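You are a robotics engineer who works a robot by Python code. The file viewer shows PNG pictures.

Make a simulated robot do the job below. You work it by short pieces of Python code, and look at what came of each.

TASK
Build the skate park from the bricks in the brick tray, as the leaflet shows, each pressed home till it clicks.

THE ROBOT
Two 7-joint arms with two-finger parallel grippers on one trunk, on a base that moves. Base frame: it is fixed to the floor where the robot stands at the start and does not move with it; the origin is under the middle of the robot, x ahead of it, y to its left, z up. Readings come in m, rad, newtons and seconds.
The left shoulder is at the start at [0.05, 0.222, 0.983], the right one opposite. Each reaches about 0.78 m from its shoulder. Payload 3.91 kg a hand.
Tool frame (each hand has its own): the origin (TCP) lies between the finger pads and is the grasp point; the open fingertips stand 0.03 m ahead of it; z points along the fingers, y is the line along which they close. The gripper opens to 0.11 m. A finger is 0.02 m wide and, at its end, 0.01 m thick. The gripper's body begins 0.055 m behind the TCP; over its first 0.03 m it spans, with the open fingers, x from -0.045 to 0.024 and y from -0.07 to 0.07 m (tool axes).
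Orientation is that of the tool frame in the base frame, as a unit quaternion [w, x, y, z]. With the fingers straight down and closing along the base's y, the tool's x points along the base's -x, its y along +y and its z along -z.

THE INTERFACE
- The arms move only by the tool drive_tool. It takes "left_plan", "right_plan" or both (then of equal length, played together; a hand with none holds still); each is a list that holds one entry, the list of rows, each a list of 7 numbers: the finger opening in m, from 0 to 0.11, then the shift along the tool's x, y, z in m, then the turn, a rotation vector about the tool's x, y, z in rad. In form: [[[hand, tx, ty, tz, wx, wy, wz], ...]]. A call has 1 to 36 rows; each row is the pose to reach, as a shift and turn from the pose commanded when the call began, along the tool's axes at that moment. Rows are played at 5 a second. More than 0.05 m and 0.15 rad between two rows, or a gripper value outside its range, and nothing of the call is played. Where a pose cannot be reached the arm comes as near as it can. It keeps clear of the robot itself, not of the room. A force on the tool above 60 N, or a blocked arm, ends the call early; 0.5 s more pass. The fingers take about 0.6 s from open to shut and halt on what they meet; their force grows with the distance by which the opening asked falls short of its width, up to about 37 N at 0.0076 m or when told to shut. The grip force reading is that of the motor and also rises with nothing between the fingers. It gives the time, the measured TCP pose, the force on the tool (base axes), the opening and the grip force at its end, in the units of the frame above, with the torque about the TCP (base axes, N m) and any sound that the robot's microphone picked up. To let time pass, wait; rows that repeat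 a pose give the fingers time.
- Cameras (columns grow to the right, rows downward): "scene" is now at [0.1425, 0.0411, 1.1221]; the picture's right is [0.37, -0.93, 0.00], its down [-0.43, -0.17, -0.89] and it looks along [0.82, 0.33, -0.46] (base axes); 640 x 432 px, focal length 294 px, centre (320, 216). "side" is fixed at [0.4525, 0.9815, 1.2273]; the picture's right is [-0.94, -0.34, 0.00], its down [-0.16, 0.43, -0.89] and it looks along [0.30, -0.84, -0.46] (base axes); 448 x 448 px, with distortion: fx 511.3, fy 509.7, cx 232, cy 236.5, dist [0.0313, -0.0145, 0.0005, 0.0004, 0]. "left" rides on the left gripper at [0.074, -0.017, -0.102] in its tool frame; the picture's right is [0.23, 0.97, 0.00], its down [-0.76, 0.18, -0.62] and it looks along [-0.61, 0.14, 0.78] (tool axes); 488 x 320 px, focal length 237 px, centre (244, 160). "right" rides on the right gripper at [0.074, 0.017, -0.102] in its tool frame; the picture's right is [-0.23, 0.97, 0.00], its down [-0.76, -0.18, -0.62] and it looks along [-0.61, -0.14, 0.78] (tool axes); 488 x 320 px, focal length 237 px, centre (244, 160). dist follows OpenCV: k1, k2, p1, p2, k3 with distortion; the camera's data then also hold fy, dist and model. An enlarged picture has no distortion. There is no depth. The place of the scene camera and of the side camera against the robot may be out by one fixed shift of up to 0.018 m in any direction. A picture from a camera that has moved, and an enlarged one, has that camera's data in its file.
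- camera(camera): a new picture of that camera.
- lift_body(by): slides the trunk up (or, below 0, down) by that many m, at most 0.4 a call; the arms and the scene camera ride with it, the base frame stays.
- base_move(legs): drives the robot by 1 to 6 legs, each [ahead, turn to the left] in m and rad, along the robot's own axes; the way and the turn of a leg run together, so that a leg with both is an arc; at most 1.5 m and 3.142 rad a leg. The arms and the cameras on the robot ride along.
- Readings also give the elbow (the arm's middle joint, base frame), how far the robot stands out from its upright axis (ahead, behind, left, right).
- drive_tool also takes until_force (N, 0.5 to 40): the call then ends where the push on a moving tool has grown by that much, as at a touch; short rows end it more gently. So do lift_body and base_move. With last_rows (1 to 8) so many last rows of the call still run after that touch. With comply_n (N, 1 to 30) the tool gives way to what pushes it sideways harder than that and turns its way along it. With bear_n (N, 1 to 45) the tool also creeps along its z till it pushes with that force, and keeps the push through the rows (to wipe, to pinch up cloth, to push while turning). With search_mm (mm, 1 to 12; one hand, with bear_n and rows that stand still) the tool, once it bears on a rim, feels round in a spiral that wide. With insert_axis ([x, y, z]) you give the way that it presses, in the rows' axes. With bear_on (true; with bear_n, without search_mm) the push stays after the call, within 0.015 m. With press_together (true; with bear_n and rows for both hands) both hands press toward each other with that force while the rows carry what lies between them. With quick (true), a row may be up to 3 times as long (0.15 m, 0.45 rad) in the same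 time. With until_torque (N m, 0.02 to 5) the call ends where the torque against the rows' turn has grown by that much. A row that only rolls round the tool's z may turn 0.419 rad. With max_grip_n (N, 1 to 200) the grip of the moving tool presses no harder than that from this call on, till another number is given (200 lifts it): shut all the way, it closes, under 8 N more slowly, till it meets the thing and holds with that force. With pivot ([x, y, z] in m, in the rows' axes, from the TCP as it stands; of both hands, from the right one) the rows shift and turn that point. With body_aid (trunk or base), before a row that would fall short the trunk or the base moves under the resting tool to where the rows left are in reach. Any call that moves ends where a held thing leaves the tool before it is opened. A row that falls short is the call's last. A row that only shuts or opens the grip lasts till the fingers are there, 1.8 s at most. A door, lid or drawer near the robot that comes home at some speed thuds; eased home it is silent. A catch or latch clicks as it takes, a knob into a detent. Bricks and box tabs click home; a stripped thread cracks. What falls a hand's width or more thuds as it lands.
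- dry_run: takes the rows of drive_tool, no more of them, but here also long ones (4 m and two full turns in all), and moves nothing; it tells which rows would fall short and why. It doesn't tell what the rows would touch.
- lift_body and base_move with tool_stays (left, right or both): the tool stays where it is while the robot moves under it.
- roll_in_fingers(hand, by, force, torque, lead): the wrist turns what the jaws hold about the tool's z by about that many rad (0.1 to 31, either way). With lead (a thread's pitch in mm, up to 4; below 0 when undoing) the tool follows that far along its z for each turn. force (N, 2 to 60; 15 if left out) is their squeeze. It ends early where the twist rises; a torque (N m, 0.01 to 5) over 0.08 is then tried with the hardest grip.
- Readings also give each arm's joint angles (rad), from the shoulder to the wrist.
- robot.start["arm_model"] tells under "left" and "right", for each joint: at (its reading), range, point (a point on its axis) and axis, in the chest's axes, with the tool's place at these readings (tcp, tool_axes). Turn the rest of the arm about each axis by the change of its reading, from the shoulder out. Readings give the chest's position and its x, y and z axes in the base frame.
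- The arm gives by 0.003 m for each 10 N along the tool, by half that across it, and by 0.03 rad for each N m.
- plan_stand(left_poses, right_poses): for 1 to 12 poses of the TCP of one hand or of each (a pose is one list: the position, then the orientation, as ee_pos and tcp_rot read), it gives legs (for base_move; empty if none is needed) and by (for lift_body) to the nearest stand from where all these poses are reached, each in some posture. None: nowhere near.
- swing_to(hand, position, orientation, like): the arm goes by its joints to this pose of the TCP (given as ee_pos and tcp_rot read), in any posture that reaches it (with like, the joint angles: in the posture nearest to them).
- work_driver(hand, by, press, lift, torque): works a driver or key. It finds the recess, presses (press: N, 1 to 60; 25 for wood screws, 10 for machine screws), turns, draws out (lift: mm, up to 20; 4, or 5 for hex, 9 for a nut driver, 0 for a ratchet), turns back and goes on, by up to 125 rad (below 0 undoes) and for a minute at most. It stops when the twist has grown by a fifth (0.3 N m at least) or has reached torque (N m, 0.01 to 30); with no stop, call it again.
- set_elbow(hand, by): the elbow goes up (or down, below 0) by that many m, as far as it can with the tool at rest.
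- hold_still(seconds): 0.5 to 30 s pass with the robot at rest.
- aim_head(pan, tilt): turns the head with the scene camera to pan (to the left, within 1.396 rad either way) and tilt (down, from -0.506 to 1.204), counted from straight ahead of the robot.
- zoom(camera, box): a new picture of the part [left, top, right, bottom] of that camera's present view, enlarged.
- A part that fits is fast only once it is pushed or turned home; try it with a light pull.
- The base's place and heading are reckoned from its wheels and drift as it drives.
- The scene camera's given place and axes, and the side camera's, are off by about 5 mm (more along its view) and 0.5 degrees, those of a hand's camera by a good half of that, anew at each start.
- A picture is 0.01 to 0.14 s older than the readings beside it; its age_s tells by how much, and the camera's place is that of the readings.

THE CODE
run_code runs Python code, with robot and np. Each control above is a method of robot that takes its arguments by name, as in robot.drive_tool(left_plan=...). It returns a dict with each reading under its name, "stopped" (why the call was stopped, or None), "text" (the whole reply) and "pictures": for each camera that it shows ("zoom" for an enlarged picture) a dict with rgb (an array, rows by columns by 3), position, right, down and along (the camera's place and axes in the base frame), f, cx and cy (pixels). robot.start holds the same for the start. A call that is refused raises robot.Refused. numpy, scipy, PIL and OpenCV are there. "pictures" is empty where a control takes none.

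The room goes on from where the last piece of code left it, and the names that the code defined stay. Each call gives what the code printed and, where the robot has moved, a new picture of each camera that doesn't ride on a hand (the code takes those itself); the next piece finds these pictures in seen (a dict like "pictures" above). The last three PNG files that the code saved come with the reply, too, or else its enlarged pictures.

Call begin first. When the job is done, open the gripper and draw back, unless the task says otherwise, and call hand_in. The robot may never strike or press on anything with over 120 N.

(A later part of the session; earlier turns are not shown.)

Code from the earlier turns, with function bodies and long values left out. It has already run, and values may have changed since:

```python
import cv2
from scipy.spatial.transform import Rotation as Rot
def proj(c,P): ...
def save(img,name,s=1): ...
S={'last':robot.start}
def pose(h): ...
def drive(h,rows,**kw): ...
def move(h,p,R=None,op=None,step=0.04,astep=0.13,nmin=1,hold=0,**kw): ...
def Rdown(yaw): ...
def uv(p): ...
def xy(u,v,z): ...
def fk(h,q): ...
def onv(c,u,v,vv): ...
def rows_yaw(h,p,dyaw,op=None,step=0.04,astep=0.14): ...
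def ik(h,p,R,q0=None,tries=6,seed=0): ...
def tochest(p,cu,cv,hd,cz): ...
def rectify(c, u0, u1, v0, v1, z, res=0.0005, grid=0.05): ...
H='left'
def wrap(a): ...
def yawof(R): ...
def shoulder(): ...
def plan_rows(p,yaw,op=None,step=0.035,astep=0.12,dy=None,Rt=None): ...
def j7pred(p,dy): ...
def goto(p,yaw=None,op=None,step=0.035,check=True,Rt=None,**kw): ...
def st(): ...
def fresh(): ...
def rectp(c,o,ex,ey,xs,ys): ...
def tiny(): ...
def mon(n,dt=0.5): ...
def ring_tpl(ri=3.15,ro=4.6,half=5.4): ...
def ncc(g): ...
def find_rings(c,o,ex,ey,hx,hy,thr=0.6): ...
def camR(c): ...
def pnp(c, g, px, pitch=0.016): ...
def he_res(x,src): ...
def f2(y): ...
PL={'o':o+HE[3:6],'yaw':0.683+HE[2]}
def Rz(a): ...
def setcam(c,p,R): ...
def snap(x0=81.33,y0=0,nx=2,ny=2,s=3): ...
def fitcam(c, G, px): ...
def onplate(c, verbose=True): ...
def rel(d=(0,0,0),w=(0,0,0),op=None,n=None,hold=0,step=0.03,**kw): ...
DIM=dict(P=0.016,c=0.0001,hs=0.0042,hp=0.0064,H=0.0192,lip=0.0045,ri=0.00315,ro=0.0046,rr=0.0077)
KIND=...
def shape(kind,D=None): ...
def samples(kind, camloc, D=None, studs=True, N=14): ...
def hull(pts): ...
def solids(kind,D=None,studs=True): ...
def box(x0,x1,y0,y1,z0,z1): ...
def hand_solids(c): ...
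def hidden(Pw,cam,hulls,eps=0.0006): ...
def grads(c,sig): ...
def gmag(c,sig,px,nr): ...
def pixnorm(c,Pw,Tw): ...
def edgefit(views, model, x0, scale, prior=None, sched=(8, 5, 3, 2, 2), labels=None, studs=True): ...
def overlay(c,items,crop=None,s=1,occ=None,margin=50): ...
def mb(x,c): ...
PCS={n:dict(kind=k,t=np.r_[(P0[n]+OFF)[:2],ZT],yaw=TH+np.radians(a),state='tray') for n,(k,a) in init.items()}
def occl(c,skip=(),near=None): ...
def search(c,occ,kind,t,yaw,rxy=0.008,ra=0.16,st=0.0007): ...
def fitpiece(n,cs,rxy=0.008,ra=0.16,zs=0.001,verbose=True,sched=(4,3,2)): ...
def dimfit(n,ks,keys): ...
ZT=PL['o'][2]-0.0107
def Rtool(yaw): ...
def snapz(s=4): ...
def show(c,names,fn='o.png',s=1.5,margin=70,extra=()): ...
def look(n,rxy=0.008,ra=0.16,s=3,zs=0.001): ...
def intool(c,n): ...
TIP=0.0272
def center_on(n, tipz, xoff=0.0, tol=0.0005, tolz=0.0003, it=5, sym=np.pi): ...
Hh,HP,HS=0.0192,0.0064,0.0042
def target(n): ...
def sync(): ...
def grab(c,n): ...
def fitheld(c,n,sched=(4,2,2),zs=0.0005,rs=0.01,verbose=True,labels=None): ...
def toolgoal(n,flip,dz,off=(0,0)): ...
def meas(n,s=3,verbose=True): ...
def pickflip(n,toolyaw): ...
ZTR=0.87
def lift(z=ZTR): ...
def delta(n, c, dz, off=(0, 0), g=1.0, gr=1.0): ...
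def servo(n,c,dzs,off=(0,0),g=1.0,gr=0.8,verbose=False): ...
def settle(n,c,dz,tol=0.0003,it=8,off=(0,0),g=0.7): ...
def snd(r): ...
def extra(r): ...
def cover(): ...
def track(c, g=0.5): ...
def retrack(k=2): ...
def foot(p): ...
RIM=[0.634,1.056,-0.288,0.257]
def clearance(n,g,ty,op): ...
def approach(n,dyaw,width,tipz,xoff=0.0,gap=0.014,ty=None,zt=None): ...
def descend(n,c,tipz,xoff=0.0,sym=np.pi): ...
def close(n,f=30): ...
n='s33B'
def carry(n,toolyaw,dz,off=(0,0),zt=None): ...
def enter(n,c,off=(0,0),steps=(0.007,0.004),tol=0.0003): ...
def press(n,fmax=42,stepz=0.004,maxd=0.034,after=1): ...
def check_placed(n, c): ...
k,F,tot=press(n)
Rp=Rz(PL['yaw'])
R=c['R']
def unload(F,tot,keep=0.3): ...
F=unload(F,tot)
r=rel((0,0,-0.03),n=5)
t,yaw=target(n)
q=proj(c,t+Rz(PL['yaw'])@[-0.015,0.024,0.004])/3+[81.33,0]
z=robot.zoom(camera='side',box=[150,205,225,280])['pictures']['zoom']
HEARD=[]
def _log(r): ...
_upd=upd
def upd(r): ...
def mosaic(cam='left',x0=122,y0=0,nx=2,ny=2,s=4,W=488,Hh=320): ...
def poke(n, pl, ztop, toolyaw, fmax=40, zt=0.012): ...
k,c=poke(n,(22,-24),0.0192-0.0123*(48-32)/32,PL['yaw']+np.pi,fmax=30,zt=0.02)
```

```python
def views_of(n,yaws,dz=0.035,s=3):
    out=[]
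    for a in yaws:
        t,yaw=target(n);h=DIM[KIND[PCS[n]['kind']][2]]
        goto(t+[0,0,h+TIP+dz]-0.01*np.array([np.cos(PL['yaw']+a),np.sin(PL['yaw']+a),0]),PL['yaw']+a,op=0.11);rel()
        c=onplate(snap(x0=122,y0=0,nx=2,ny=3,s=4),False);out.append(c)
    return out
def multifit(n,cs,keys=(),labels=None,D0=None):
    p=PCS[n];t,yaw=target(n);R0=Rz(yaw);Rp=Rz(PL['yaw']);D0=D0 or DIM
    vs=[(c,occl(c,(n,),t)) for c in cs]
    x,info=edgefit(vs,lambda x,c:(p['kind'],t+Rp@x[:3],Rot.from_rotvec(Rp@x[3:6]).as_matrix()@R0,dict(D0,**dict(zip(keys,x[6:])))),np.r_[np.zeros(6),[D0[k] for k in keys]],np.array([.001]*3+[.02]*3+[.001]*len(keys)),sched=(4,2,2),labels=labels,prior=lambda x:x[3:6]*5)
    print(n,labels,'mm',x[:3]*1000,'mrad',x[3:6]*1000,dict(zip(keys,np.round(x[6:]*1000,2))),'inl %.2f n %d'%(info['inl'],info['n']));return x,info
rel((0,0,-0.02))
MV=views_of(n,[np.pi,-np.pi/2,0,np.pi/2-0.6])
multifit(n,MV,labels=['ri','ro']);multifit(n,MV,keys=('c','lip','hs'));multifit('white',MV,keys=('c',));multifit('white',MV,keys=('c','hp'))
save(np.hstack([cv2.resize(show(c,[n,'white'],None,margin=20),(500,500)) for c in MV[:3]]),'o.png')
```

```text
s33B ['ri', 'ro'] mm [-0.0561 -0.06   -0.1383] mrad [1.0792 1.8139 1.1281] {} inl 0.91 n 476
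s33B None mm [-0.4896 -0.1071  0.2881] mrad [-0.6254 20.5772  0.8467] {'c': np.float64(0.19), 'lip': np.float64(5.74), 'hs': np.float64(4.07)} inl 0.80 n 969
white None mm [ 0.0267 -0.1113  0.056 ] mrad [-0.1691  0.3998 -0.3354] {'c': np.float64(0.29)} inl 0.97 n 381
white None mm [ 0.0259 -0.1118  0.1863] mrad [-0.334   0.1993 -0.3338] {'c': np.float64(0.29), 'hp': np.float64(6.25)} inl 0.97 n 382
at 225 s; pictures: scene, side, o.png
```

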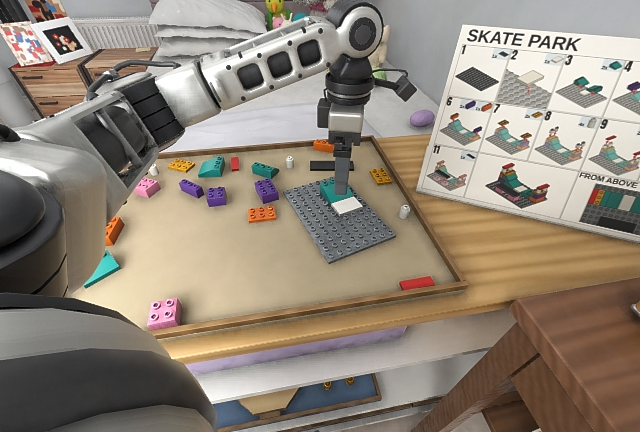

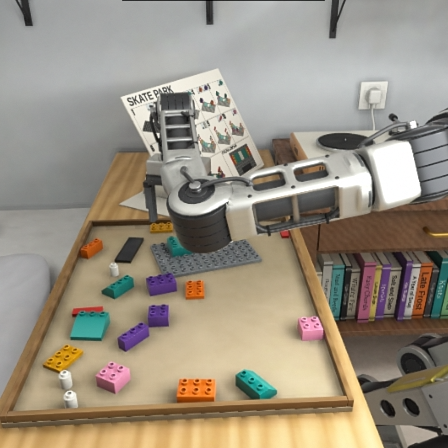

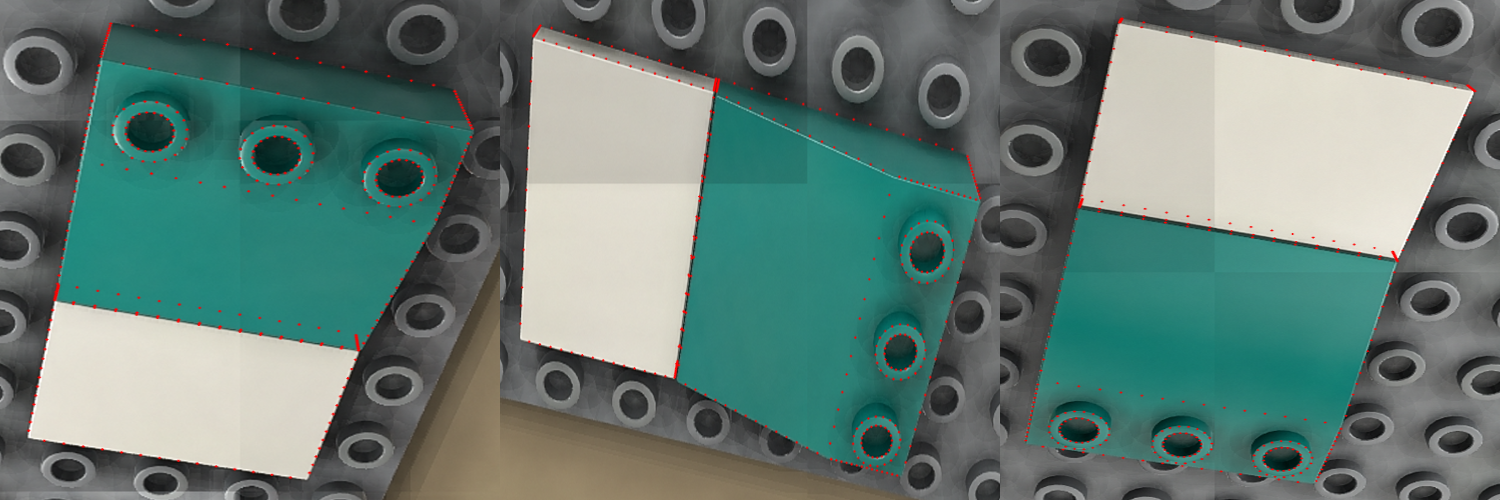

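```python
DIM['lip']=0.0069
n='s33A';c=approach(n,0,0.048,0.0075)
p=PCS[n];vs=[(c,occl(c,(n,),p['t']))]
x,info=edgefit(vs,lambda x,c:(p['kind'],x[:3],Rz(x[3]),dict(DIM,lip=x[4],c=x[5])),np.r_[p['t'],p['yaw'],DIM['lip'],DIM['c']],np.r_[.001,.001,.001,.02,.001,.001],sched=(3,2,2));print(x[4:]*1000,x[2]-ZT)
show(c,[n],'o1.png')
c=descend(n,c,0.0075);c=close(n,200)
c=carry(n,PL['yaw'],HS+0.014,off=(-0.001,0),zt=0.84);show(c,[n,'white'],'o.png',margin=100)
```

```text
s33A uv [0.9855 0.0876 0.7323] d mm [-1.1592 -0.9557  0.6404] yaw 1.8670 (0.006) n 243 inl 0.82 med 0.27
clearance [('redA', 22.9), ('pur13', 23.2), ('rim', 26.8)]
s33A uv [0.9859 0.0881 0.7316] d mm [ 0.1726  0.6111 -0.1294] yaw 1.8667 (-0.000) n 248 inl 0.78 med 0.28
[6.9877 0.3125] 0.00011491213730951966
s33A uv [0.9859 0.0882 0.7313] d mm [-0.0367  0.1727 -0.3541] yaw 1.8664 (-0.000) n 251 inl 0.77 med 0.35
 err mm [ 0.8086 -0.0578 -0.367 ] mrad [-6.1253 -5.1117  3.7075]
s33A uv [0.9868 0.0879 0.732 ] d mm [1.0224 0.0249 0.2531] yaw 1.8665 (0.000) n 245 inl 0.72 med 0.33
 err mm [-0.1228 -0.787  -0.6141] mrad [3.1234 4.9938 4.3178]
s33A uv [0.9865 0.0878 0.7316] d mm [-0.2984 -0.1463 -0.1275] yaw 1.8669 (0.000) n 247 inl 0.73 med 0.40
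 err mm [-0.652   0.384   0.2875] mrad [-3.7971 -1.4604 -5.3622]
s33A uv [0.9872 0.0879 0.7316] d mm [ 0.6581  0.3322 -0.0767] yaw 1.8656 (-0.001) n 245 inl 0.76 med 0.36
 err mm [ 0.292  -0.3833  0.2477] mrad [-4.007  -2.0035 -4.9486]
width 0.0465 37.0 [-0.1, -0.2, 0.4] []
s33A uv [0.9869 0.0882 0.7314] d mm [-0.4475  0.1078 -0.2521] yaw 1.8700 (0.004) n 218 inl 0.76 med 0.29
 held s33A [ 0.7253  0.0069 34.8728] rot since grab [ 0.7296 -3.7056  0.208 ] inl 0.80 med 0.31 n 220
[] 0.0465
p [0.7938 0.1247 0.7913] uv [ 0.7823 -0.1833  0.7913] yaw 0.6916 zaxis [-0.0084  0.0055 -1.    ] w 0.0465 gf 36.7 F [-0.2, 0.8, 0.5] q [1.178, 1.025, -1.11, 1.854, 1.417, -1.747, 2.03] elb [0.7112, 0.3933, 0.9371]
plate: n 29 rms 0.08 dp mm [-0.5093 -0.5352  0.4809] dr mrad [ 0.6275  1.6063 -0.0515]
 held s33A [ 0.8724 -0.0253 34.5894] rot since grab [ 0.8786 -4.4839 -0.1492] inl 0.85 med 0.22 n 220
 OFFSET (plate axes) mm [-1.8939 -1.5468 18.5046] mrad [ 5.9007 -2.2874 -0.0767] F [-0.2, 0.8, 0.5]
 OFFSET (plate axes) mm [-1.8954 -1.5511 18.513 ] mrad [ 5.7232 -2.3686 -0.0854] F [-0.2, 0.8, 0.5]
at 240 s; pictures: scene, side, o1.png, o.png
```

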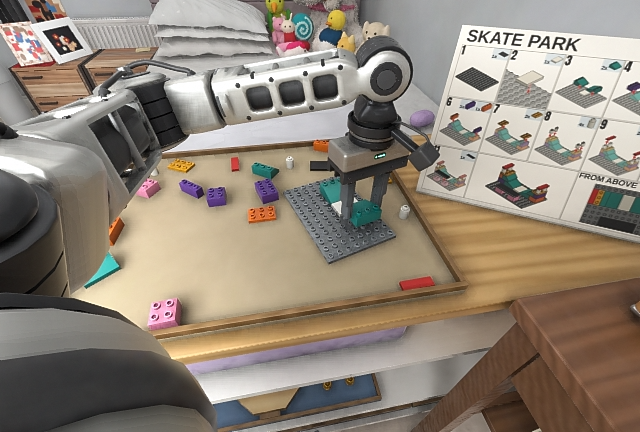

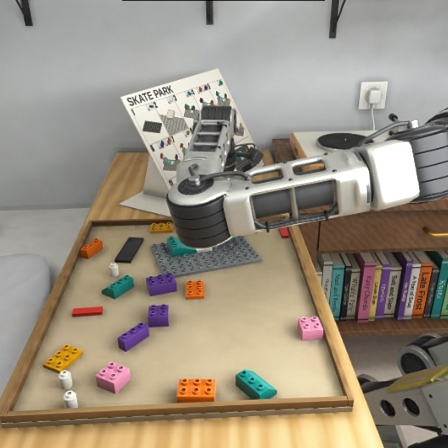

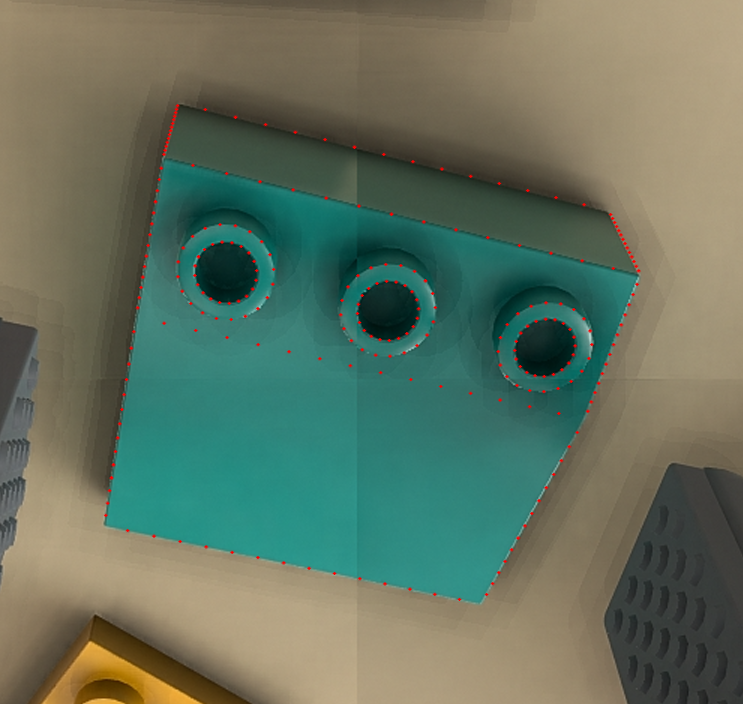

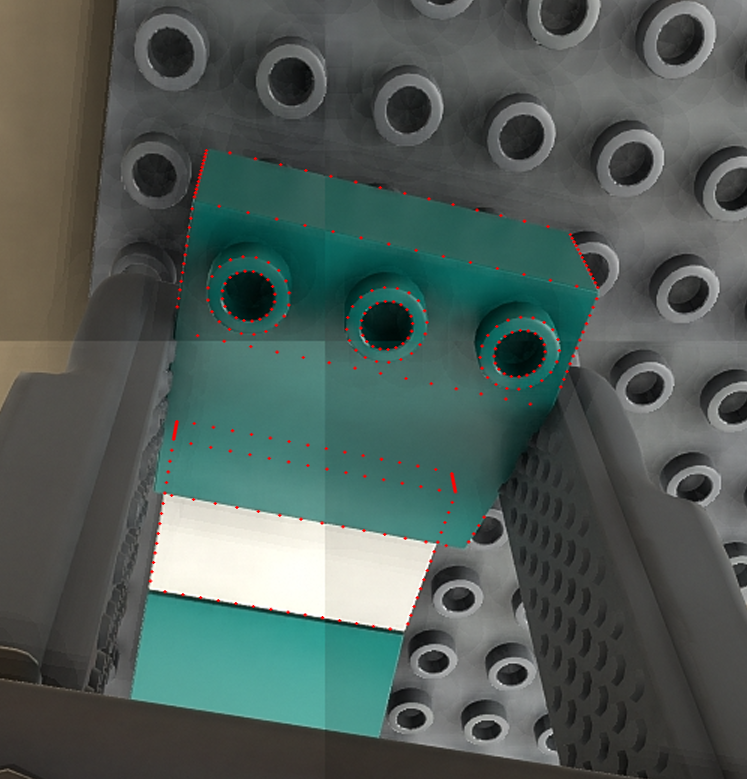

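```python
c=enter(n,c,off=(-0.0005,0),tol=0.0005)
assert np.abs(c['e'][:2]).max()<0.0004 and c['e'][2]<0.004
k,F,tot=press(n,fmax=40);c=meas(n)
show(c,[n],'o.png',margin=100);print(HEARD)
```

```text
OFFSET (plate axes) mm [-0.7495 -0.1636 10.79  ] mrad [ 1.9982 -3.1665  0.8132] F [0.3, 0.3, -0.2]
 OFFSET (plate axes) mm [-0.7936 -0.0777  8.4137] mrad [ 0.7569 -3.0392  0.2649] F [0.3, -0.4, 0.6]
 OFFSET (plate axes) mm [ 0.1952 -0.5287  4.466 ] mrad [ 0.2513 -3.3044  0.3236] F [-0.1, -0.2, -0.1]
 OFFSET (plate axes) mm [-0.1659  0.36    4.3714] mrad [ 0.5917 -3.6962  1.2644] F [-0.3, -0.9, 0.5]
 OFFSET (plate axes) mm [-0.201   0.4188  4.3988] mrad [ 0.728  -3.4343  1.7267] F [-0.3, -0.5, -0.5]
 OFFSET (plate axes) mm [ 0.1876 -0.8222  5.2761] mrad [ 0.9054 -2.9863  1.7583] F [-0.6, -0.7, 0.8]
 OFFSET (plate axes) mm [ 0.4453 -0.0677  5.3638] mrad [ 1.4031 -3.3956  1.5834] F [-0.4, -0.5, -0.1]
STOP stopped in row 8 (left hand): the force on the tool changed by as much as was asked; the commanded pose now lies on the row's line, as far along as the tool got
[]
plate: n 25 rms 0.17 dp mm [-1.3638 -0.9237 -0.0671] dr mrad [-0.6405  1.7688  0.7286]
 held s33A [ 0.8811 -0.0437 34.5308] rot since grab [ 1.4999 -4.7372  0.3827] inl 0.85 med 0.24 n 220
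 OFFSET (plate axes) mm [ 0.0774 -0.2817  3.5075] mrad [ 0.6505 -3.4859 -0.5087] F [-0.5, -0.1, 0.0]
  press 4 mm F [-0.45 -0.82  7.73] z 0.7760 [-0.05, 0.01, -0.07] []
  press 8 mm F [-1.11 -0.16 13.71] z 0.7758 [-0.04, 0.05, -0.04] []
  press 12 mm F [ 0.18  1.61 21.85] z 0.7755 [0.03, 0.0, -0.04] []
   *** heard: click
  press 16 mm F [-0.14  2.31 25.42] z 0.7733 [0.15, 0.13, -0.04] ['heard: click']
  press 18 mm F [ 2.66  0.14 29.42] z 0.7733 [0.17, 0.19, -0.06] []
plate: n 26 rms 0.12 dp mm [-0.0357 -0.8176 -0.0098] dr mrad [-1.3429  0.1443  0.578 ]
 held s33A [ 0.8756 -0.0782 34.3794] rot since grab [ 1.5436 -5.4717  1.3401] inl 0.85 med 0.20 n 218
 OFFSET (plate axes) mm [ 0.0776 -0.3373  0.2859] mrad [-8.6524 -6.2976 -1.2407] F [2.9, 0.5, 29.3]
[(249.9, 'heard: click')]
at 251 s; pictures: scene, side, o.png
```

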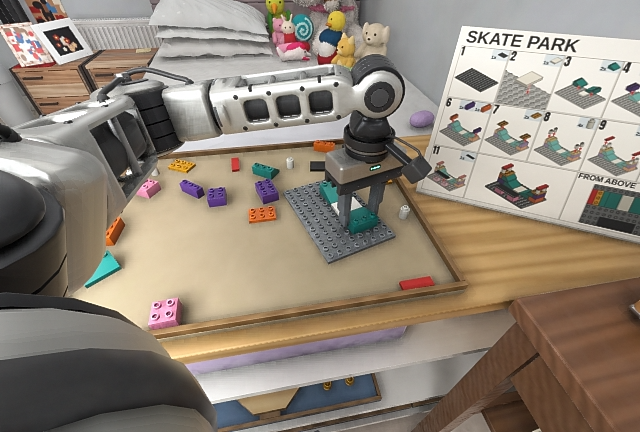

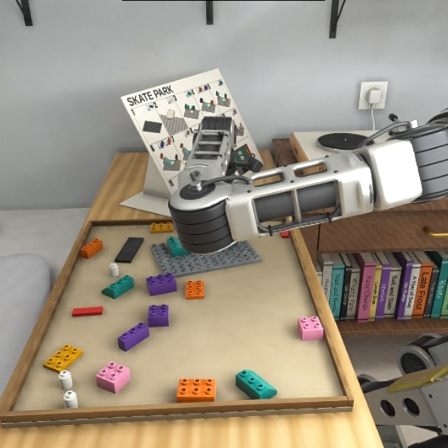

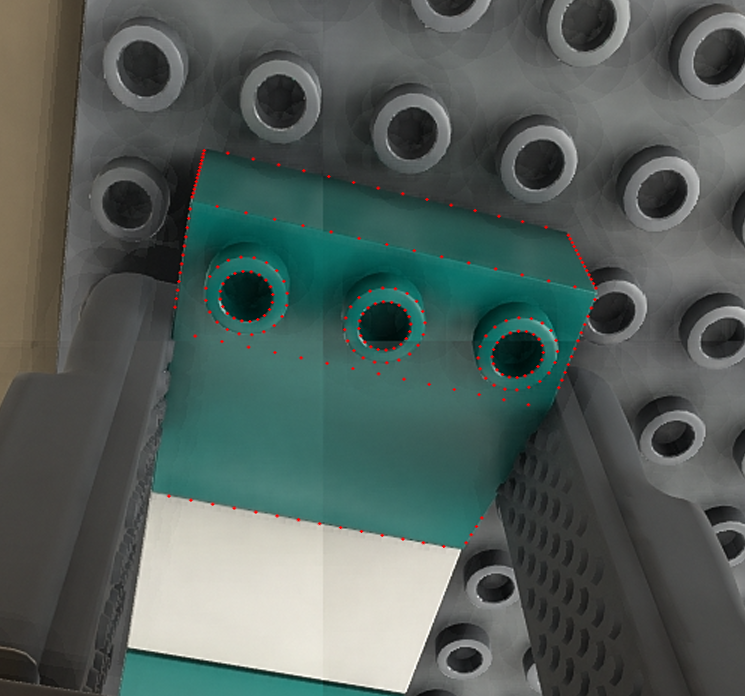

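```python
def release(n,F,tot,op,up=0.035):
    F=unload(F,tot)
    r=rel(op=op,hold=2);print('  opened',extra(r),r['left_ft_force'])
    R=pose(H)[1];r=rel(R.T@[0,0,up],step=0.007)
    PCS[n]['state']='placed';sync();cover()
    c=retrack(1);c=onplate(snapz(3),False);check_placed(n,c);return c
c=release(n,F,tot,0.058)
MV2=[]
for a,xo in [(0,-0.02),(0,0.03),(-np.pi/2,0.0),(np.pi,0.02),(np.pi,-0.03)]:
    t=PL['o']+Rz(PL['yaw'])@[xo,-0.024,0]
    goto(t+[0,0,0.0192+TIP+0.03]-(0.04 if a==-np.pi/2 else 0.0)*np.array([np.cos(PL['yaw']+a),np.sin(PL['yaw']+a),0]),PL['yaw']+a,op=0.11);rel()
    MV2.append(onplate(snap(x0=61,y0=0,nx=3,ny=3,s=4),False))
    if a==-np.pi/2: save(MV2[-1]['rgb'][:700],'side.png')
for m in ('s33A','s33B'):
    multifit(m,MV2,labels=['ri','ro']);multifit(m,MV2,labels=['ri','ro','top'])
```

```text
unloaded [-0.53  0.21 -0.33] []
  opened [] [0.2, 0.2, -0.3]
plate uv [ 0.8127 -0.1457  0.7424] yaw 0.7004
 placed s33A mm [ 0.1594 -0.21    0.2413] mrad [-4.35   -9.8485  1.5452] inl 0.91 n 246
Traceback (most recent call last):
  File "code50", line 16, in <module>
    multifit(m,MV2,labels=['ri','ro']);multifit(m,MV2,labels=['ri','ro','top'])
    ~~~~~~~~^^^^^^^^^^^^^^^^^^^^^^^^^^
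  File "code47", line 12, in multifit
    x,info=edgefit(vs,lambda x,c:(p['kind'],t+Rp@x[:3],Rot.from_rotvec(Rp@x[3:6]).as_matrix()@R0,dict(D0,**dict(zip(keys,x[6:])))),np.r_[np.zeros(6),[D0[k] for k in keys]],np.array([.001]*3+[.02]*3+[.001]*len(keys)),sched=(4,2,2),labels=labels,prior=lambda x:x[3:6]*5)
           ~~~~~~~^^^^^^^^^^^^^^^^^^^^^^^^^^^^^^^^^^^^^^^^^^^^^^^^^^^^^^^^^^^^^^^^^^^^^^^^^^^^^^^^^^^^^^^^^^^^^^^^^^^^^^^^^^^^^^^^^^^^^^^^^^^^^^^^^^^^^^^^^^^^^^^^^^^^^^^^^^^^^^^^^^^^^^^^^^^^^^^^^^^^^^^^^^^^^^^^^^^^^^^^^^^^^^^^^^^^^^^^^^^^^^^^^^^^^^^^^^^^^^^^^^^^^^^^^^
  File "code26", line 87, in edgefit
    g=gmag(c,1.0,px[idx,None]+ss[None,:,None]*nr[idx,None],nr[idx,None])
  File "code26", line 69, in gmag
    a=cv2.remap(gx,m,None,cv2.INTER_LINEAR).reshape(-1,3)[:n];b=cv2.remap(gy,m,None,cv2.INTER_LINEAR).reshape(-1,3)[:n]
      ~~~~~~~~~^^^^^^^^^^^^^^^^^^^^^^^^^^^^
cv2.error: OpenCV(4.12.0) /io/opencv/modules/imgproc/src/imgwarp.cpp:1703: error: (-215:Assertion failed) !_map1.empty() in function 'remap'
at 268 s; pictures: scene, side, side.png
```

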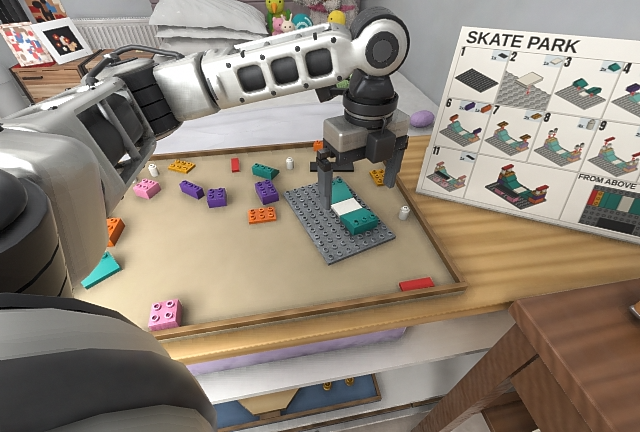

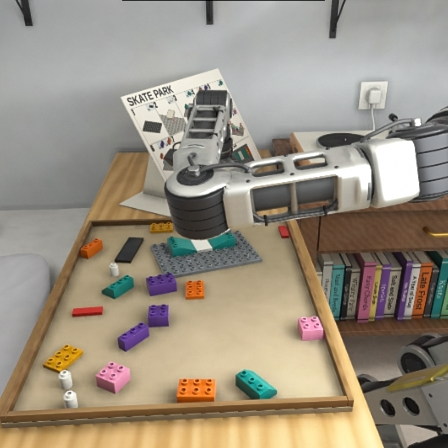

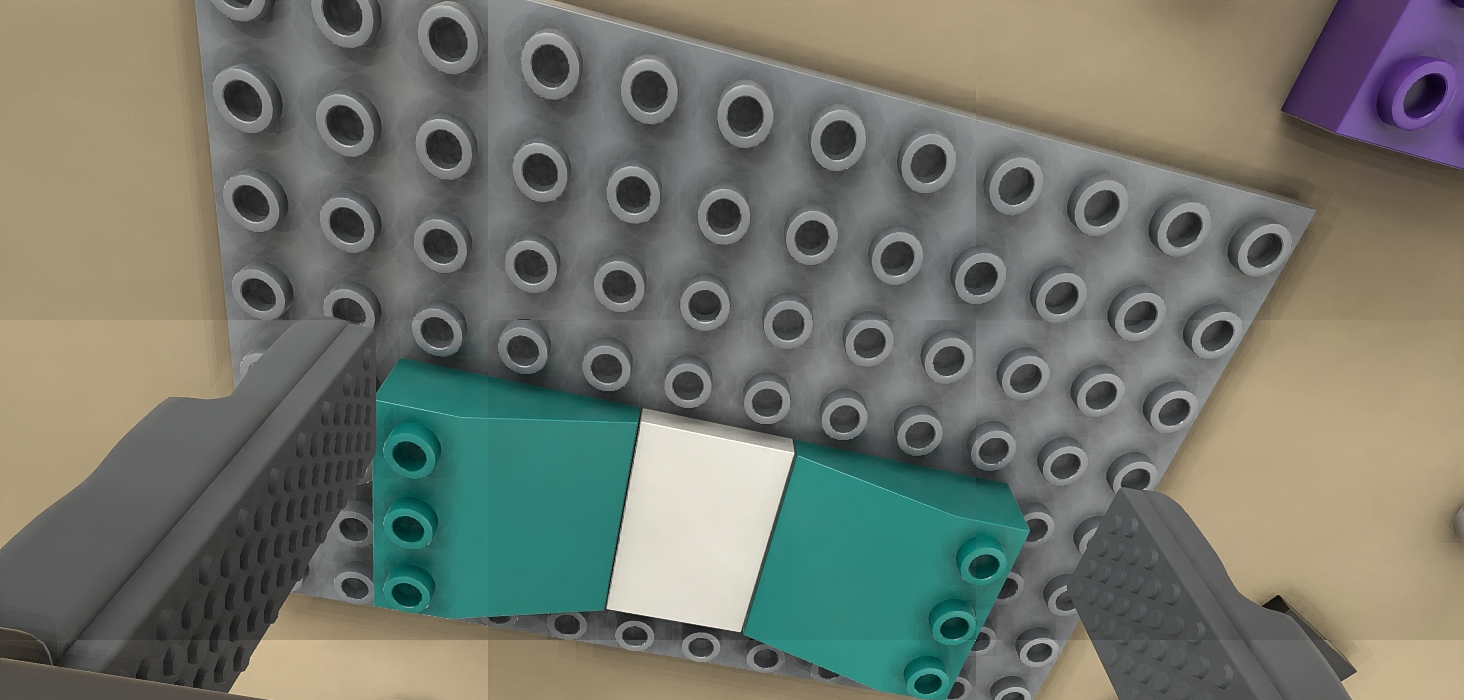

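```python
_gmag=gmag
def gmag(c,sig,px,nr):
    if px.size==0: return np.zeros(px.shape[:-1])
    return _gmag(c,sig,px,nr)
for m in ('s33A','s33B'):
    multifit(m,MV2,labels=['ri','ro']);multifit(m,MV2,labels=['ri','ro','top'])
# rectify the front faces (plane y=0 side) and the lips
c=MV2[2];Rp=Rz(PL['yaw']);o_=PL['o']+Rp@[0,-0.00025,-HS]
im,_=rectp(c,o_,-Rp[:,0],np.array([0,0,-1.]),np.arange(-0.07,0.07,0.0001),np.arange(-0.024,0.006,0.0001))
im2=im[:,::-1]
save(np.vstack([im,im2]),'f.png')
# lips seen from the tile side, rectified at z=7 mm
ims=[]
for c,sg in ((MV2[1],1),(MV2[4],-1),(MV2[0],1),(MV2[3],-1)):
    o_=PL['o']+Rp@[sg*0.016,-0.024,0.0064-HS]
    ims.append(rectp(c,o_,Rp[:,1]*sg,Rp[:,0]*sg,np.arange(-0.028,0.028,0.00005),np.arange(-0.004,0.004,0.00005))[0])
    print(Rp.T@(c['position']-o_))
save(np.vstack(ims),'g.png')
```

```text
s33A ['ri', 'ro'] mm [-0.2406 -0.1117 -0.3005] mrad [-1.2119  8.9785  0.4867] {} inl 0.89 n 422
s33A ['ri', 'ro', 'top'] mm [ 0.0661 -0.0863 -0.0482] mrad [-0.3739 -4.7916  0.4866] {} inl 0.80 n 760
s33B ['ri', 'ro'] mm [ 0.0687 -0.0716 -0.2235] mrad [ 1.207  -2.0528  1.49  ] {} inl 0.91 n 423
s33B ['ri', 'ro', 'top'] mm [-0.0817 -0.0695 -0.0863] mrad [0.9782 5.1238 1.2525] {} inl 0.83 n 764
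[-0.0537 -0.0189  0.1776]
[0.0525 0.0194 0.1775]
[-0.1032 -0.0207  0.1764]
[0.1035 0.0204 0.1761]
at 268 s; pictures: f.png, g.png
```

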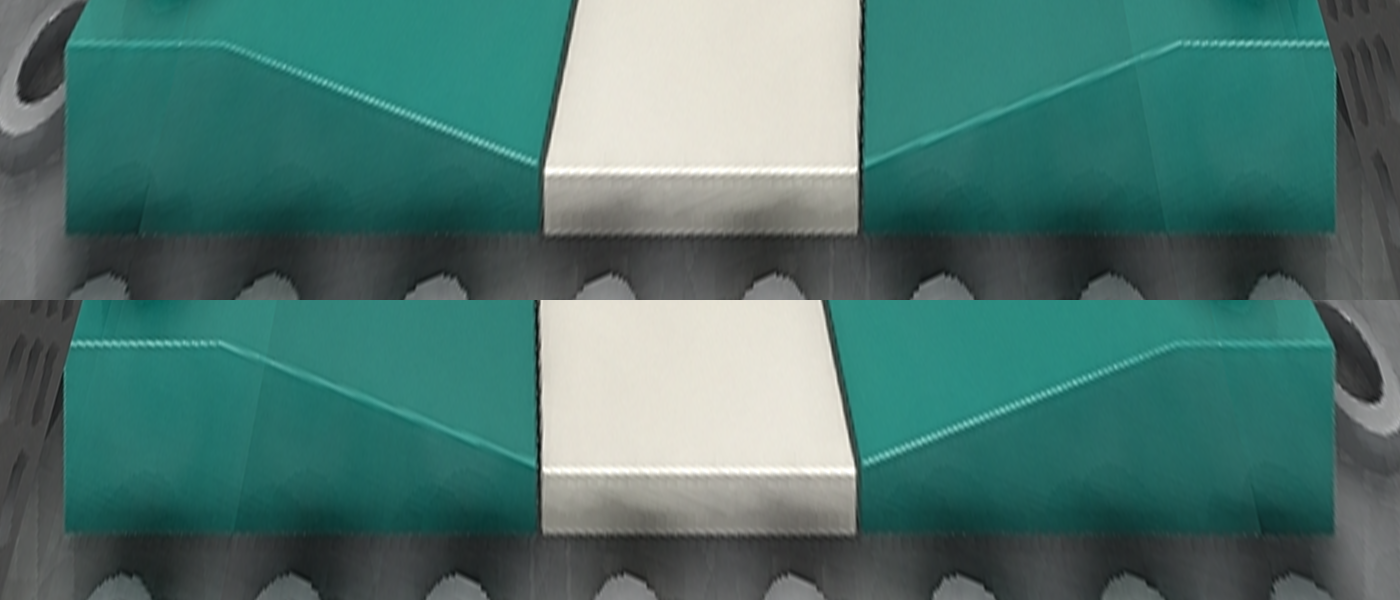

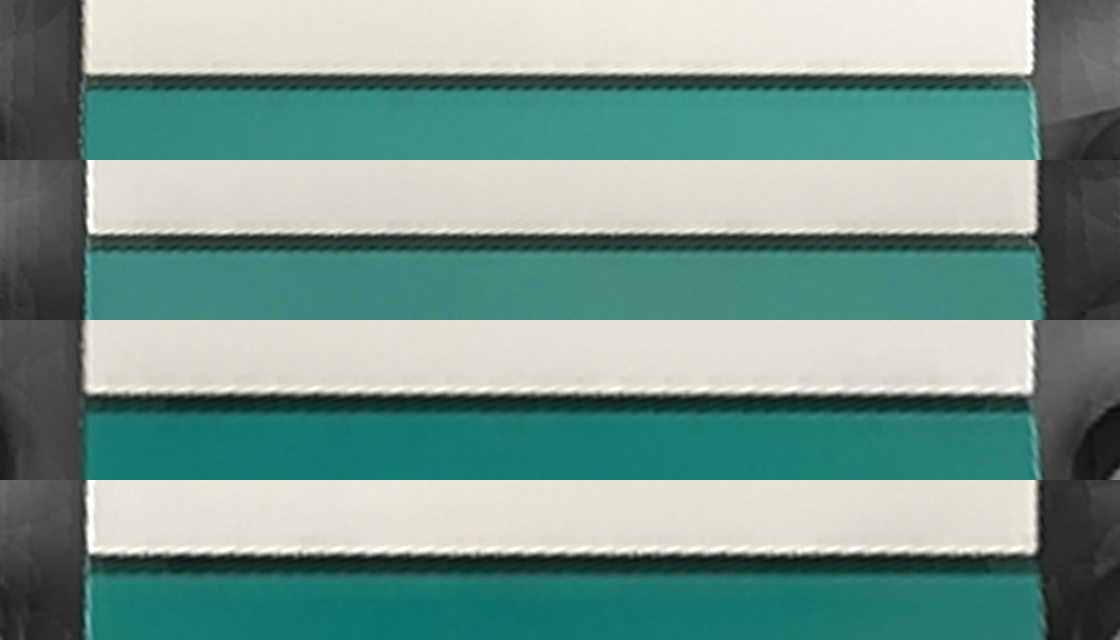

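```python
def pick(n,dyaw,width,tipz,xoff=0.0,gap=0.014,ty=None,zt=None,f=200,sym=np.pi):
    c=approach(n,dyaw,width,tipz,xoff,gap,ty,zt);c=descend(n,c,tipz,xoff,sym);return close(n,f)
def bestdy(n,opts,want=0.0):
    p=PCS[n];y0=yawof(pose(H)[1])
    def j7(d):
        dy=wrap(p['yaw']+d-y0);return min((j7pred(p['t'],dy+k) for k in(0,2*np.pi,-2*np.pi)),key=abs)
    return min(opts,key=lambda d:abs(j7(d)-want))
def j7pred(p,dy):
    p0,R0=pose(H);s=shoulder()
    def fa(p):
        d=min(0.58,np.linalg.norm((np.array(p)-s)[:2]));return np.arctan2(*(np.array(p)-s)[1::-1])-np.arccos(d/0.587)
    return S['last']['left_joint angles'][6]+dy-wrap(fa(p)-fa(p0))
n='pur23';c=pick(n,bestdy(n,[0,np.pi],-0.5),0.048,0.008,zt=0.84)
c=carry(n,PL['yaw']+np.pi,0.028,off=(0.002,0),zt=0.84);show(c,[n,'s33B'],'o.png',margin=100)
```

```text
pur23 uv [ 0.8868 -0.0263  0.7311] d mm [ 0.5854 -0.8525 -0.5905] yaw 2.2721 (0.000) n 337 inl 0.91 med 0.24
clearance [('xorpl', -1.8), ('s23A', 11.0), ('xpur22', 59.2)]
pur23 uv [ 0.8876 -0.0258  0.7315] d mm [ 0.5667  0.8071 -0.2311] yaw 2.2725 (0.000) n 338 inl 0.84 med 0.30
pur23 uv [ 0.8873 -0.0264  0.7323] d mm [-0.0779 -0.6852  0.5764] yaw 2.2737 (0.001) n 337 inl 0.85 med 0.27
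 err mm [-0.4518  0.5236  1.4237] mrad [ 5.2582 -2.8969 -3.1079]
pur23 uv [ 0.888  -0.0267  0.7327] d mm [ 0.7199 -0.0369  1.0289] yaw 2.2741 (0.000) n 337 inl 0.83 med 0.25
 err mm [ 0.6192  0.1535 -0.0579] mrad [-7.1028  1.881   3.3337]
pur23 uv [ 0.8872 -0.026   0.7315] d mm [-0.9819  0.3876 -0.1922] yaw 2.2726 (-0.002) n 337 inl 0.86 med 0.24
 err mm [-0.1448 -0.2595  0.178 ] mrad [ 1.5921  5.4649 -2.4283]
width 0.0465 37.3 [1.0, -0.4, -0.2] []
pur23 uv [ 0.8876 -0.0261  0.7317] d mm [0.4699 0.0345 0.0185] yaw 2.2793 (0.007) n 312 inl 0.81 med 0.28
 held pur23 [-0.755   0.0987 35.2011] rot since grab [ 0.2068 -9.6468  0.5472] inl 0.84 med 0.25 n 312
[] 0.0465
p [0.8852 0.2059 0.8019] uv [ 0.8976 -0.1425  0.8019] yaw -2.4500 zaxis [ 0.007  -0.0017 -1.    ] w 0.0465 gf 37.3 F [0.2, -0.2, -0.6] q [1.211, 1.138, -1.089, 1.548, 1.414, -1.712, -1.524] elb [0.6968, 0.424, 0.9564]
plate: n 17 rms 0.05 dp mm [0.0041 0.8243 0.6125] dr mrad [ 0.481   0.3318 -2.5748]
 held pur23 [-0.7382  0.0611 35.1195] rot since grab [ 0.5417 -8.7568  1.2448] inl 0.84 med 0.26 n 310
 OFFSET (plate axes) mm [ 2.1797  1.4999 29.0376] mrad [-2.8297  2.0383 -3.8909] F [0.2, -0.2, -0.6]
 OFFSET (plate axes) mm [ 2.1805  1.5011 29.0399] mrad [-2.7372  2.1884 -3.831 ] F [0.2, -0.2, -0.6]
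at 283 s; pictures: scene, side, o.png
```

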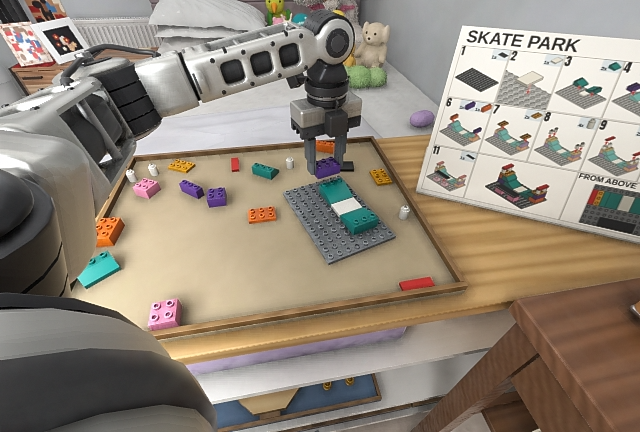

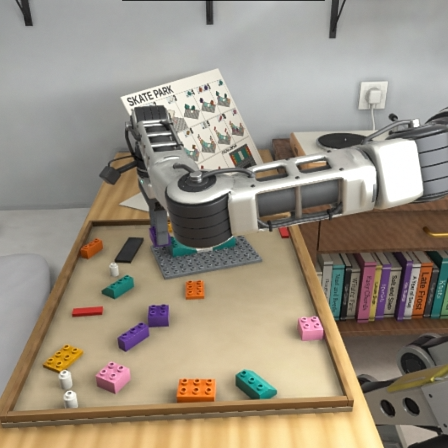

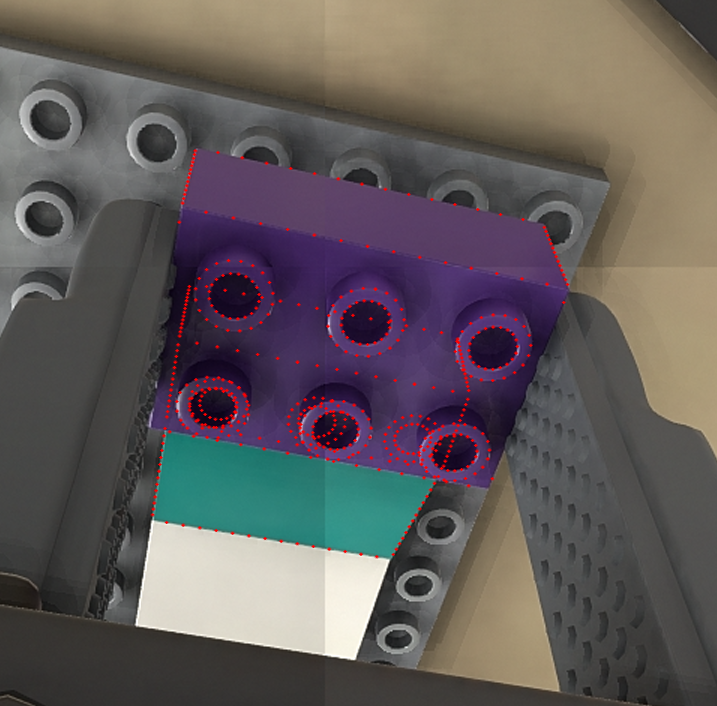

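```python
def finish(n,c,off,steps,op,fmax=40,tol=0.0005,up=0.035):
    c=enter(n,c,off=off,steps=steps,tol=tol)
    assert np.abs(c['e'][:2]).max()<0.0005 and c['e'][2]<0.004,'not entered'
    k,F,tot=press(n,fmax=fmax);c=meas(n,verbose=False);S['F'],S['tot']=F,tot
    assert k>0,'no click'
    return release(n,F,tot,op,up)
c=finish(n,c,(0.0015,0),(0.02,0.010,0.003),0.058);show(c,[n,'s33B'],'o.png',margin=100)
```

```text
OFFSET (plate axes) mm [ 2.3449  0.8525 24.0714] mrad [-1.0016  2.3788  5.0813] F [1.0, 1.0, -0.2]
 OFFSET (plate axes) mm [ 1.7629 -0.0555 13.9959] mrad [-1.3432  3.4818  5.0627] F [0.9, 0.0, 0.0]
 OFFSET (plate axes) mm [ 1.805  -0.1177  7.5836] mrad [-1.3876  4.058  -3.4014] F [0.3, 0.3, -0.6]
 OFFSET (plate axes) mm [0.8609 0.2817 4.8385] mrad [-2.1037  3.545  -3.0797] F [0.3, 0.2, 0.8]
 OFFSET (plate axes) mm [0.8942 0.2547 4.694 ] mrad [-2.1692  3.6955 -2.5965] F [0.4, -0.6, -0.3]
 OFFSET (plate axes) mm [-0.4022 -0.1026  5.5251] mrad [-2.1039  3.8966 -2.8397] F [-0.2, -0.1, 0.0]
STOP stopped in row 7 (left hand): the force on the tool changed by as much as was asked; the commanded pose now lies on the row's line, as far along as the tool got
[]
plate: n 13 rms 0.10 dp mm [-0.6686  0.572  -0.1197] dr mrad [0.5698 0.5024 0.0571]
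 held pur23 [-0.59   -0.0221 34.808 ] rot since grab [ 1.6206 -9.8138  0.5055] inl 0.86 med 0.26 n 309
 OFFSET (plate axes) mm [-0.0589 -0.0036  3.3097] mrad [-2.6912  4.2113 -0.8756] F [-0.3, -0.5, 0.4]
  press 4 mm F [0.01 0.21 6.87] z 0.7759 [-0.01, 0.0, -0.02] []
  press 8 mm F [ 0.58  1.28 14.21] z 0.7755 [0.06, 0.0, 0.02] []
  press 12 mm F [ 1.26  0.21 15.81] z 0.7738 [0.1, 0.11, -0.03] []
  press 16 mm F [ 1.24  0.75 23.27] z 0.7738 [0.13, 0.26, -0.01] []
   *** heard: click
  press 20 mm F [-0.96  1.27 30.38] z 0.7737 [0.24, 0.46, -0.01] ['heard: click']
  press 22 mm F [ 0.44  2.   32.03] z 0.7736 [0.24, 0.41, -0.02] []
 OFFSET (plate axes) mm [-0.1799 -0.106  -0.1363] mrad [-4.8312  6.2498 -0.3417] F [0.2, 1.9, 31.5]
  unloaded [ 0.1  -0.5   0.14] []
  opened [] [0.4, 0.1, -0.4]
plate uv [ 0.8131 -0.1458  0.7424] yaw 0.7008
 placed pur23 mm [ 0.0485 -0.1198  0.2572] mrad [-6.5855  3.7991  0.3882] inl 0.95 n 337
at 300 s; pictures: scene, side, o.png
```

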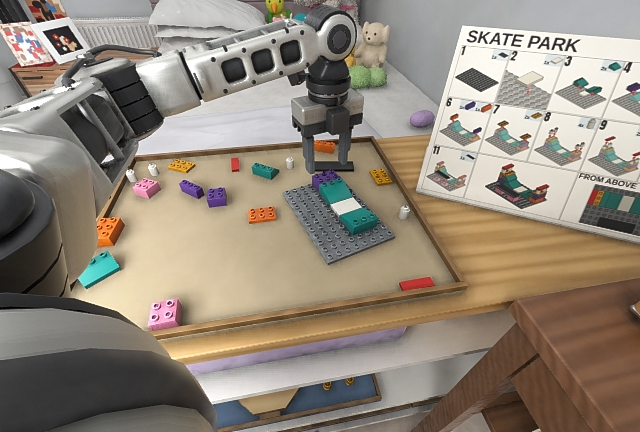

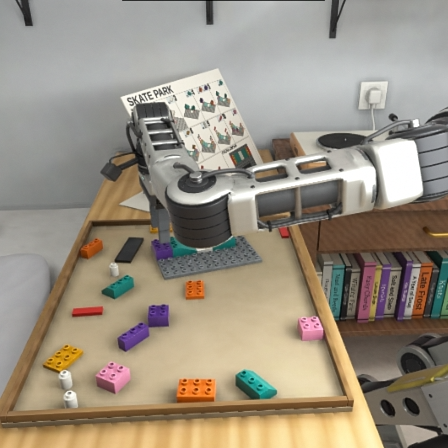

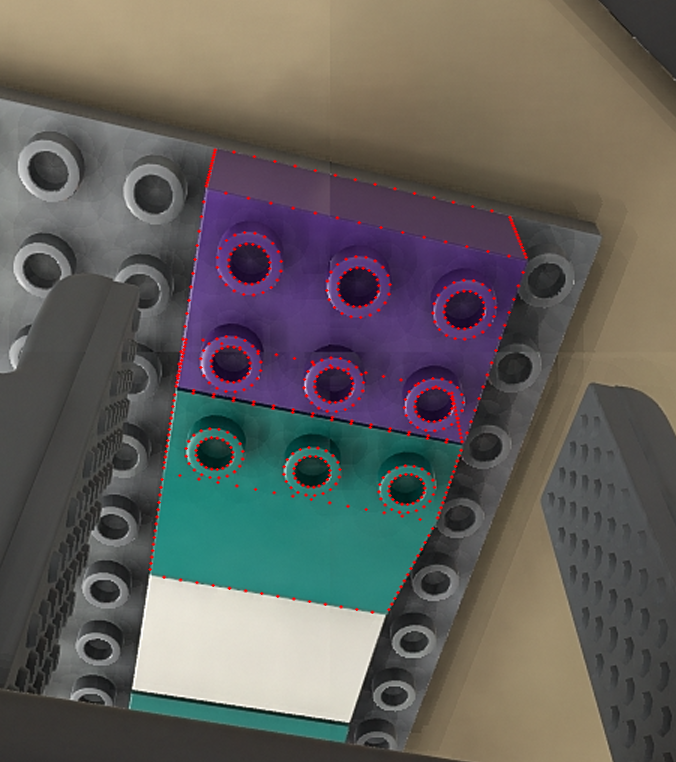

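```python
n='s33B';lift(0.81)
k,c=poke(n,(54,-24),0.0192+HS,PL['yaw']+np.pi,fmax=38,zt=0.015)
k,c=poke(n,(20,-10),0.0192-0.0122*(48-30)/32,PL['yaw']+np.pi,fmax=30,zt=0.02)
k,c=poke(n,(20,-38),0.0192-0.0122*(48-30)/32,PL['yaw']+np.pi,fmax=30,zt=0.02)
print(HEARD);tiny()
```

```text
STOP stopped in row 6 (left hand): the force on the tool changed by as much as was asked; the commanded pose now lies on the row's line, as far along as the tool got
 touch at [-0.3219 -0.6383 -0.1953]
  press 4 mm F [-0.68  0.85  7.7 ] z 0.7886 [0.01, 0.02, -0.03] []
  press 8 mm F [ 0.09  1.65 15.24] z 0.7886 [0.08, -0.05, -0.02] []
  press 12 mm F [ 0.01  0.74 22.3 ] z 0.7886 [0.09, 0.0, -0.03] []
  press 16 mm F [ 0.55  2.19 28.89] z 0.7885 [0.13, -0.06, -0.05] []
  press 20 mm F [-2.51  2.47 35.86] z 0.7885 [0.18, 0.04, -0.01] []
  press 24 mm F [-1.3   1.68 42.59] z 0.7885 [0.17, -0.01, -0.16] []
 loaded at [-0.32   -0.6466 -0.3912]
  unloaded [-0.07 -0.58  0.07] []
STOP stopped in row 6 (left hand): the force on the tool changed by as much as was asked; the commanded pose now lies on the row's line, as far along as the tool got
 touch at [ 0.1444 -0.2702 -0.2081]
  press 4 mm F [-1.19  0.36  7.94] z 0.7775 [0.11, -0.03, 0.04] []
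  press 8 mm F [-0.28  1.46 15.69] z 0.7773 [0.19, -0.07, 0.03] []
  press 12 mm F [-2.08  2.3  23.13] z 0.7773 [0.26, -0.11, 0.0] []
  press 16 mm F [-3.15  2.56 28.88] z 0.7769 [0.31, -0.06, 0.03] []
  press 20 mm F [-1.79  2.37 37.88] z 0.7768 [0.4, -0.18, -0.03] []
 loaded at [ 0.2946 -0.3153 -0.8204]
  unloaded [ 0.14  0.   -0.05] []
STOP stopped in row 6 (left hand): the force on the tool changed by as much as was asked; the commanded pose now lies on the row's line, as far along as the tool got
 touch at [-0.8708 -0.0947 -0.5595]
  press 4 mm F [0.34 0.92 7.32] z 0.7776 [0.1, -0.02, 0.0] []
  press 8 mm F [-0.42  1.89 12.96] z 0.7774 [0.14, -0.11, 0.08] []
  press 12 mm F [-1.27  2.59 20.49] z 0.7774 [0.18, -0.12, 0.03] []
  press 16 mm F [ 0.6   2.4  27.11] z 0.7772 [0.29, -0.17, 0.0] []
  press 20 mm F [-0.07  2.78 33.89] z 0.7771 [0.37, -0.24, -0.05] []
 loaded at [-0.967  -0.1561 -1.1948]
  unloaded [ 0.   -0.17 -0.18] []
[(249.9, 'heard: click'), (293.3, 'heard: click')]
at 340 s; pictures: scene, side, none.png
```

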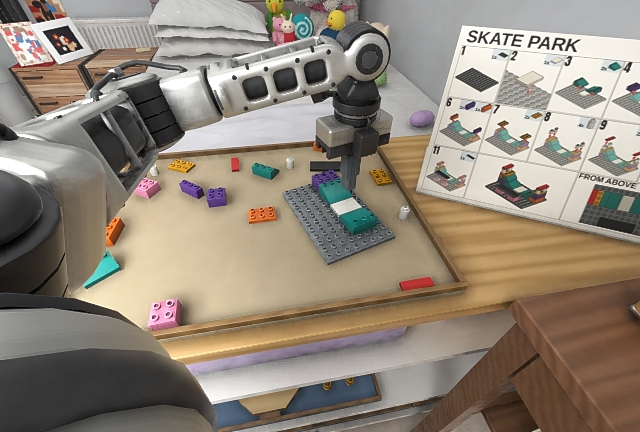

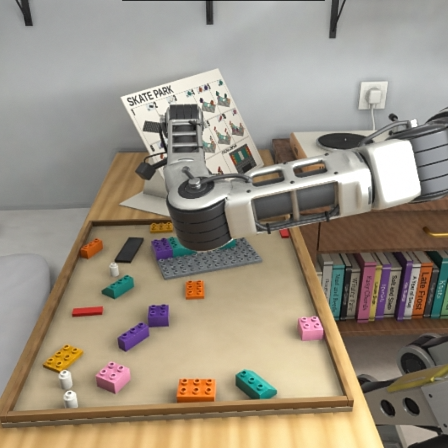

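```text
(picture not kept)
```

```python
def approach(n,dyaw,width,tipz,xoff=0.0,gap=0.014,ty=None,zt=None,minclr=2.0):
    p=PCS[n];h=DIM[KIND[p['kind']][2]]+(HS if KIND[p['kind']][3] else 0)
    gp=lambda:p['t']+Rz(p['yaw'])@[xoff,0,0]
    yw=lambda:(p['yaw']+dyaw if ty is None else ty)
    zt=zt or ZTR
    if pose(H)[0][2]<zt-0.005: lift(zt)
    goto(np.r_[gp()[:2],zt],yw(),op=width+0.025)
    goto(gp()+[0,0,TIP+0.045],yw())
    c,info=look(n);S['c']=c;cl=clearance(n,gp(),yw(),width+gap);print('clearance',cl);assert info['inl']>0.6;assert cl[0][1]>minclr,'clearance'
    goto(gp()+[0,0,TIP+max(h,0.018)+0.005],yw(),op=width+gap)
    c,info=look(n,0.003,0.04,4);S['c']=c;assert info['inl']>0.6
    return c
n='or23';print(clearance(n,PCS[n]['t'],PCS[n]['yaw'],0.062))
dy=bestdy(n,[0,np.pi],0.5);c=approach(n,dy,0.048,0.008,zt=0.84);st()
c3=snapz(3);im=overlay(c3,[(PCS[m]['kind'],PCS[m]['t'],Rz(PCS[m]['yaw']),(0,0,255)) for m in(n,'s23B')])
for u in np.arange(0.7,0.95,0.005):
    q=proj(c3,xy(u,RIM[3],ZT));cv2.circle(im,(int(q[0]),int(q[1])),1,(0,255,0),-1)
save(im,'o.png')
```

```text
[('rim', 6.3), ('s23B', 14.5), ('pinkA', 57.9)]
or23 uv [0.817  0.2368 0.7319] d mm [ 0.6308 -1.5593  0.2009] yaw 1.9145 (-0.001) n 322 inl 0.92 med 0.19
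clearance [('rim', 7.9), ('s23B', 13.5), ('pinkA', 57.0)]
or23 uv [0.818  0.2367 0.732 ] d mm [0.9645 0.3596 0.3455] yaw 1.9144 (-0.000) n 314 inl 0.87 med 0.19
p [0.6693 0.528  0.7879] uv [0.8188 0.2372 0.7879] yaw -1.2270 zaxis [ 0.  0. -1.] w 0.0619 gf 0.0 F [0.5, -0.1, 0.1] q [1.173, 2.402, -1.545, 2.044, 1.728, -1.222, -1.044] elb [0.3979, 0.5615, 1.0755]
at 346 s; pictures: scene, side, o.png
```

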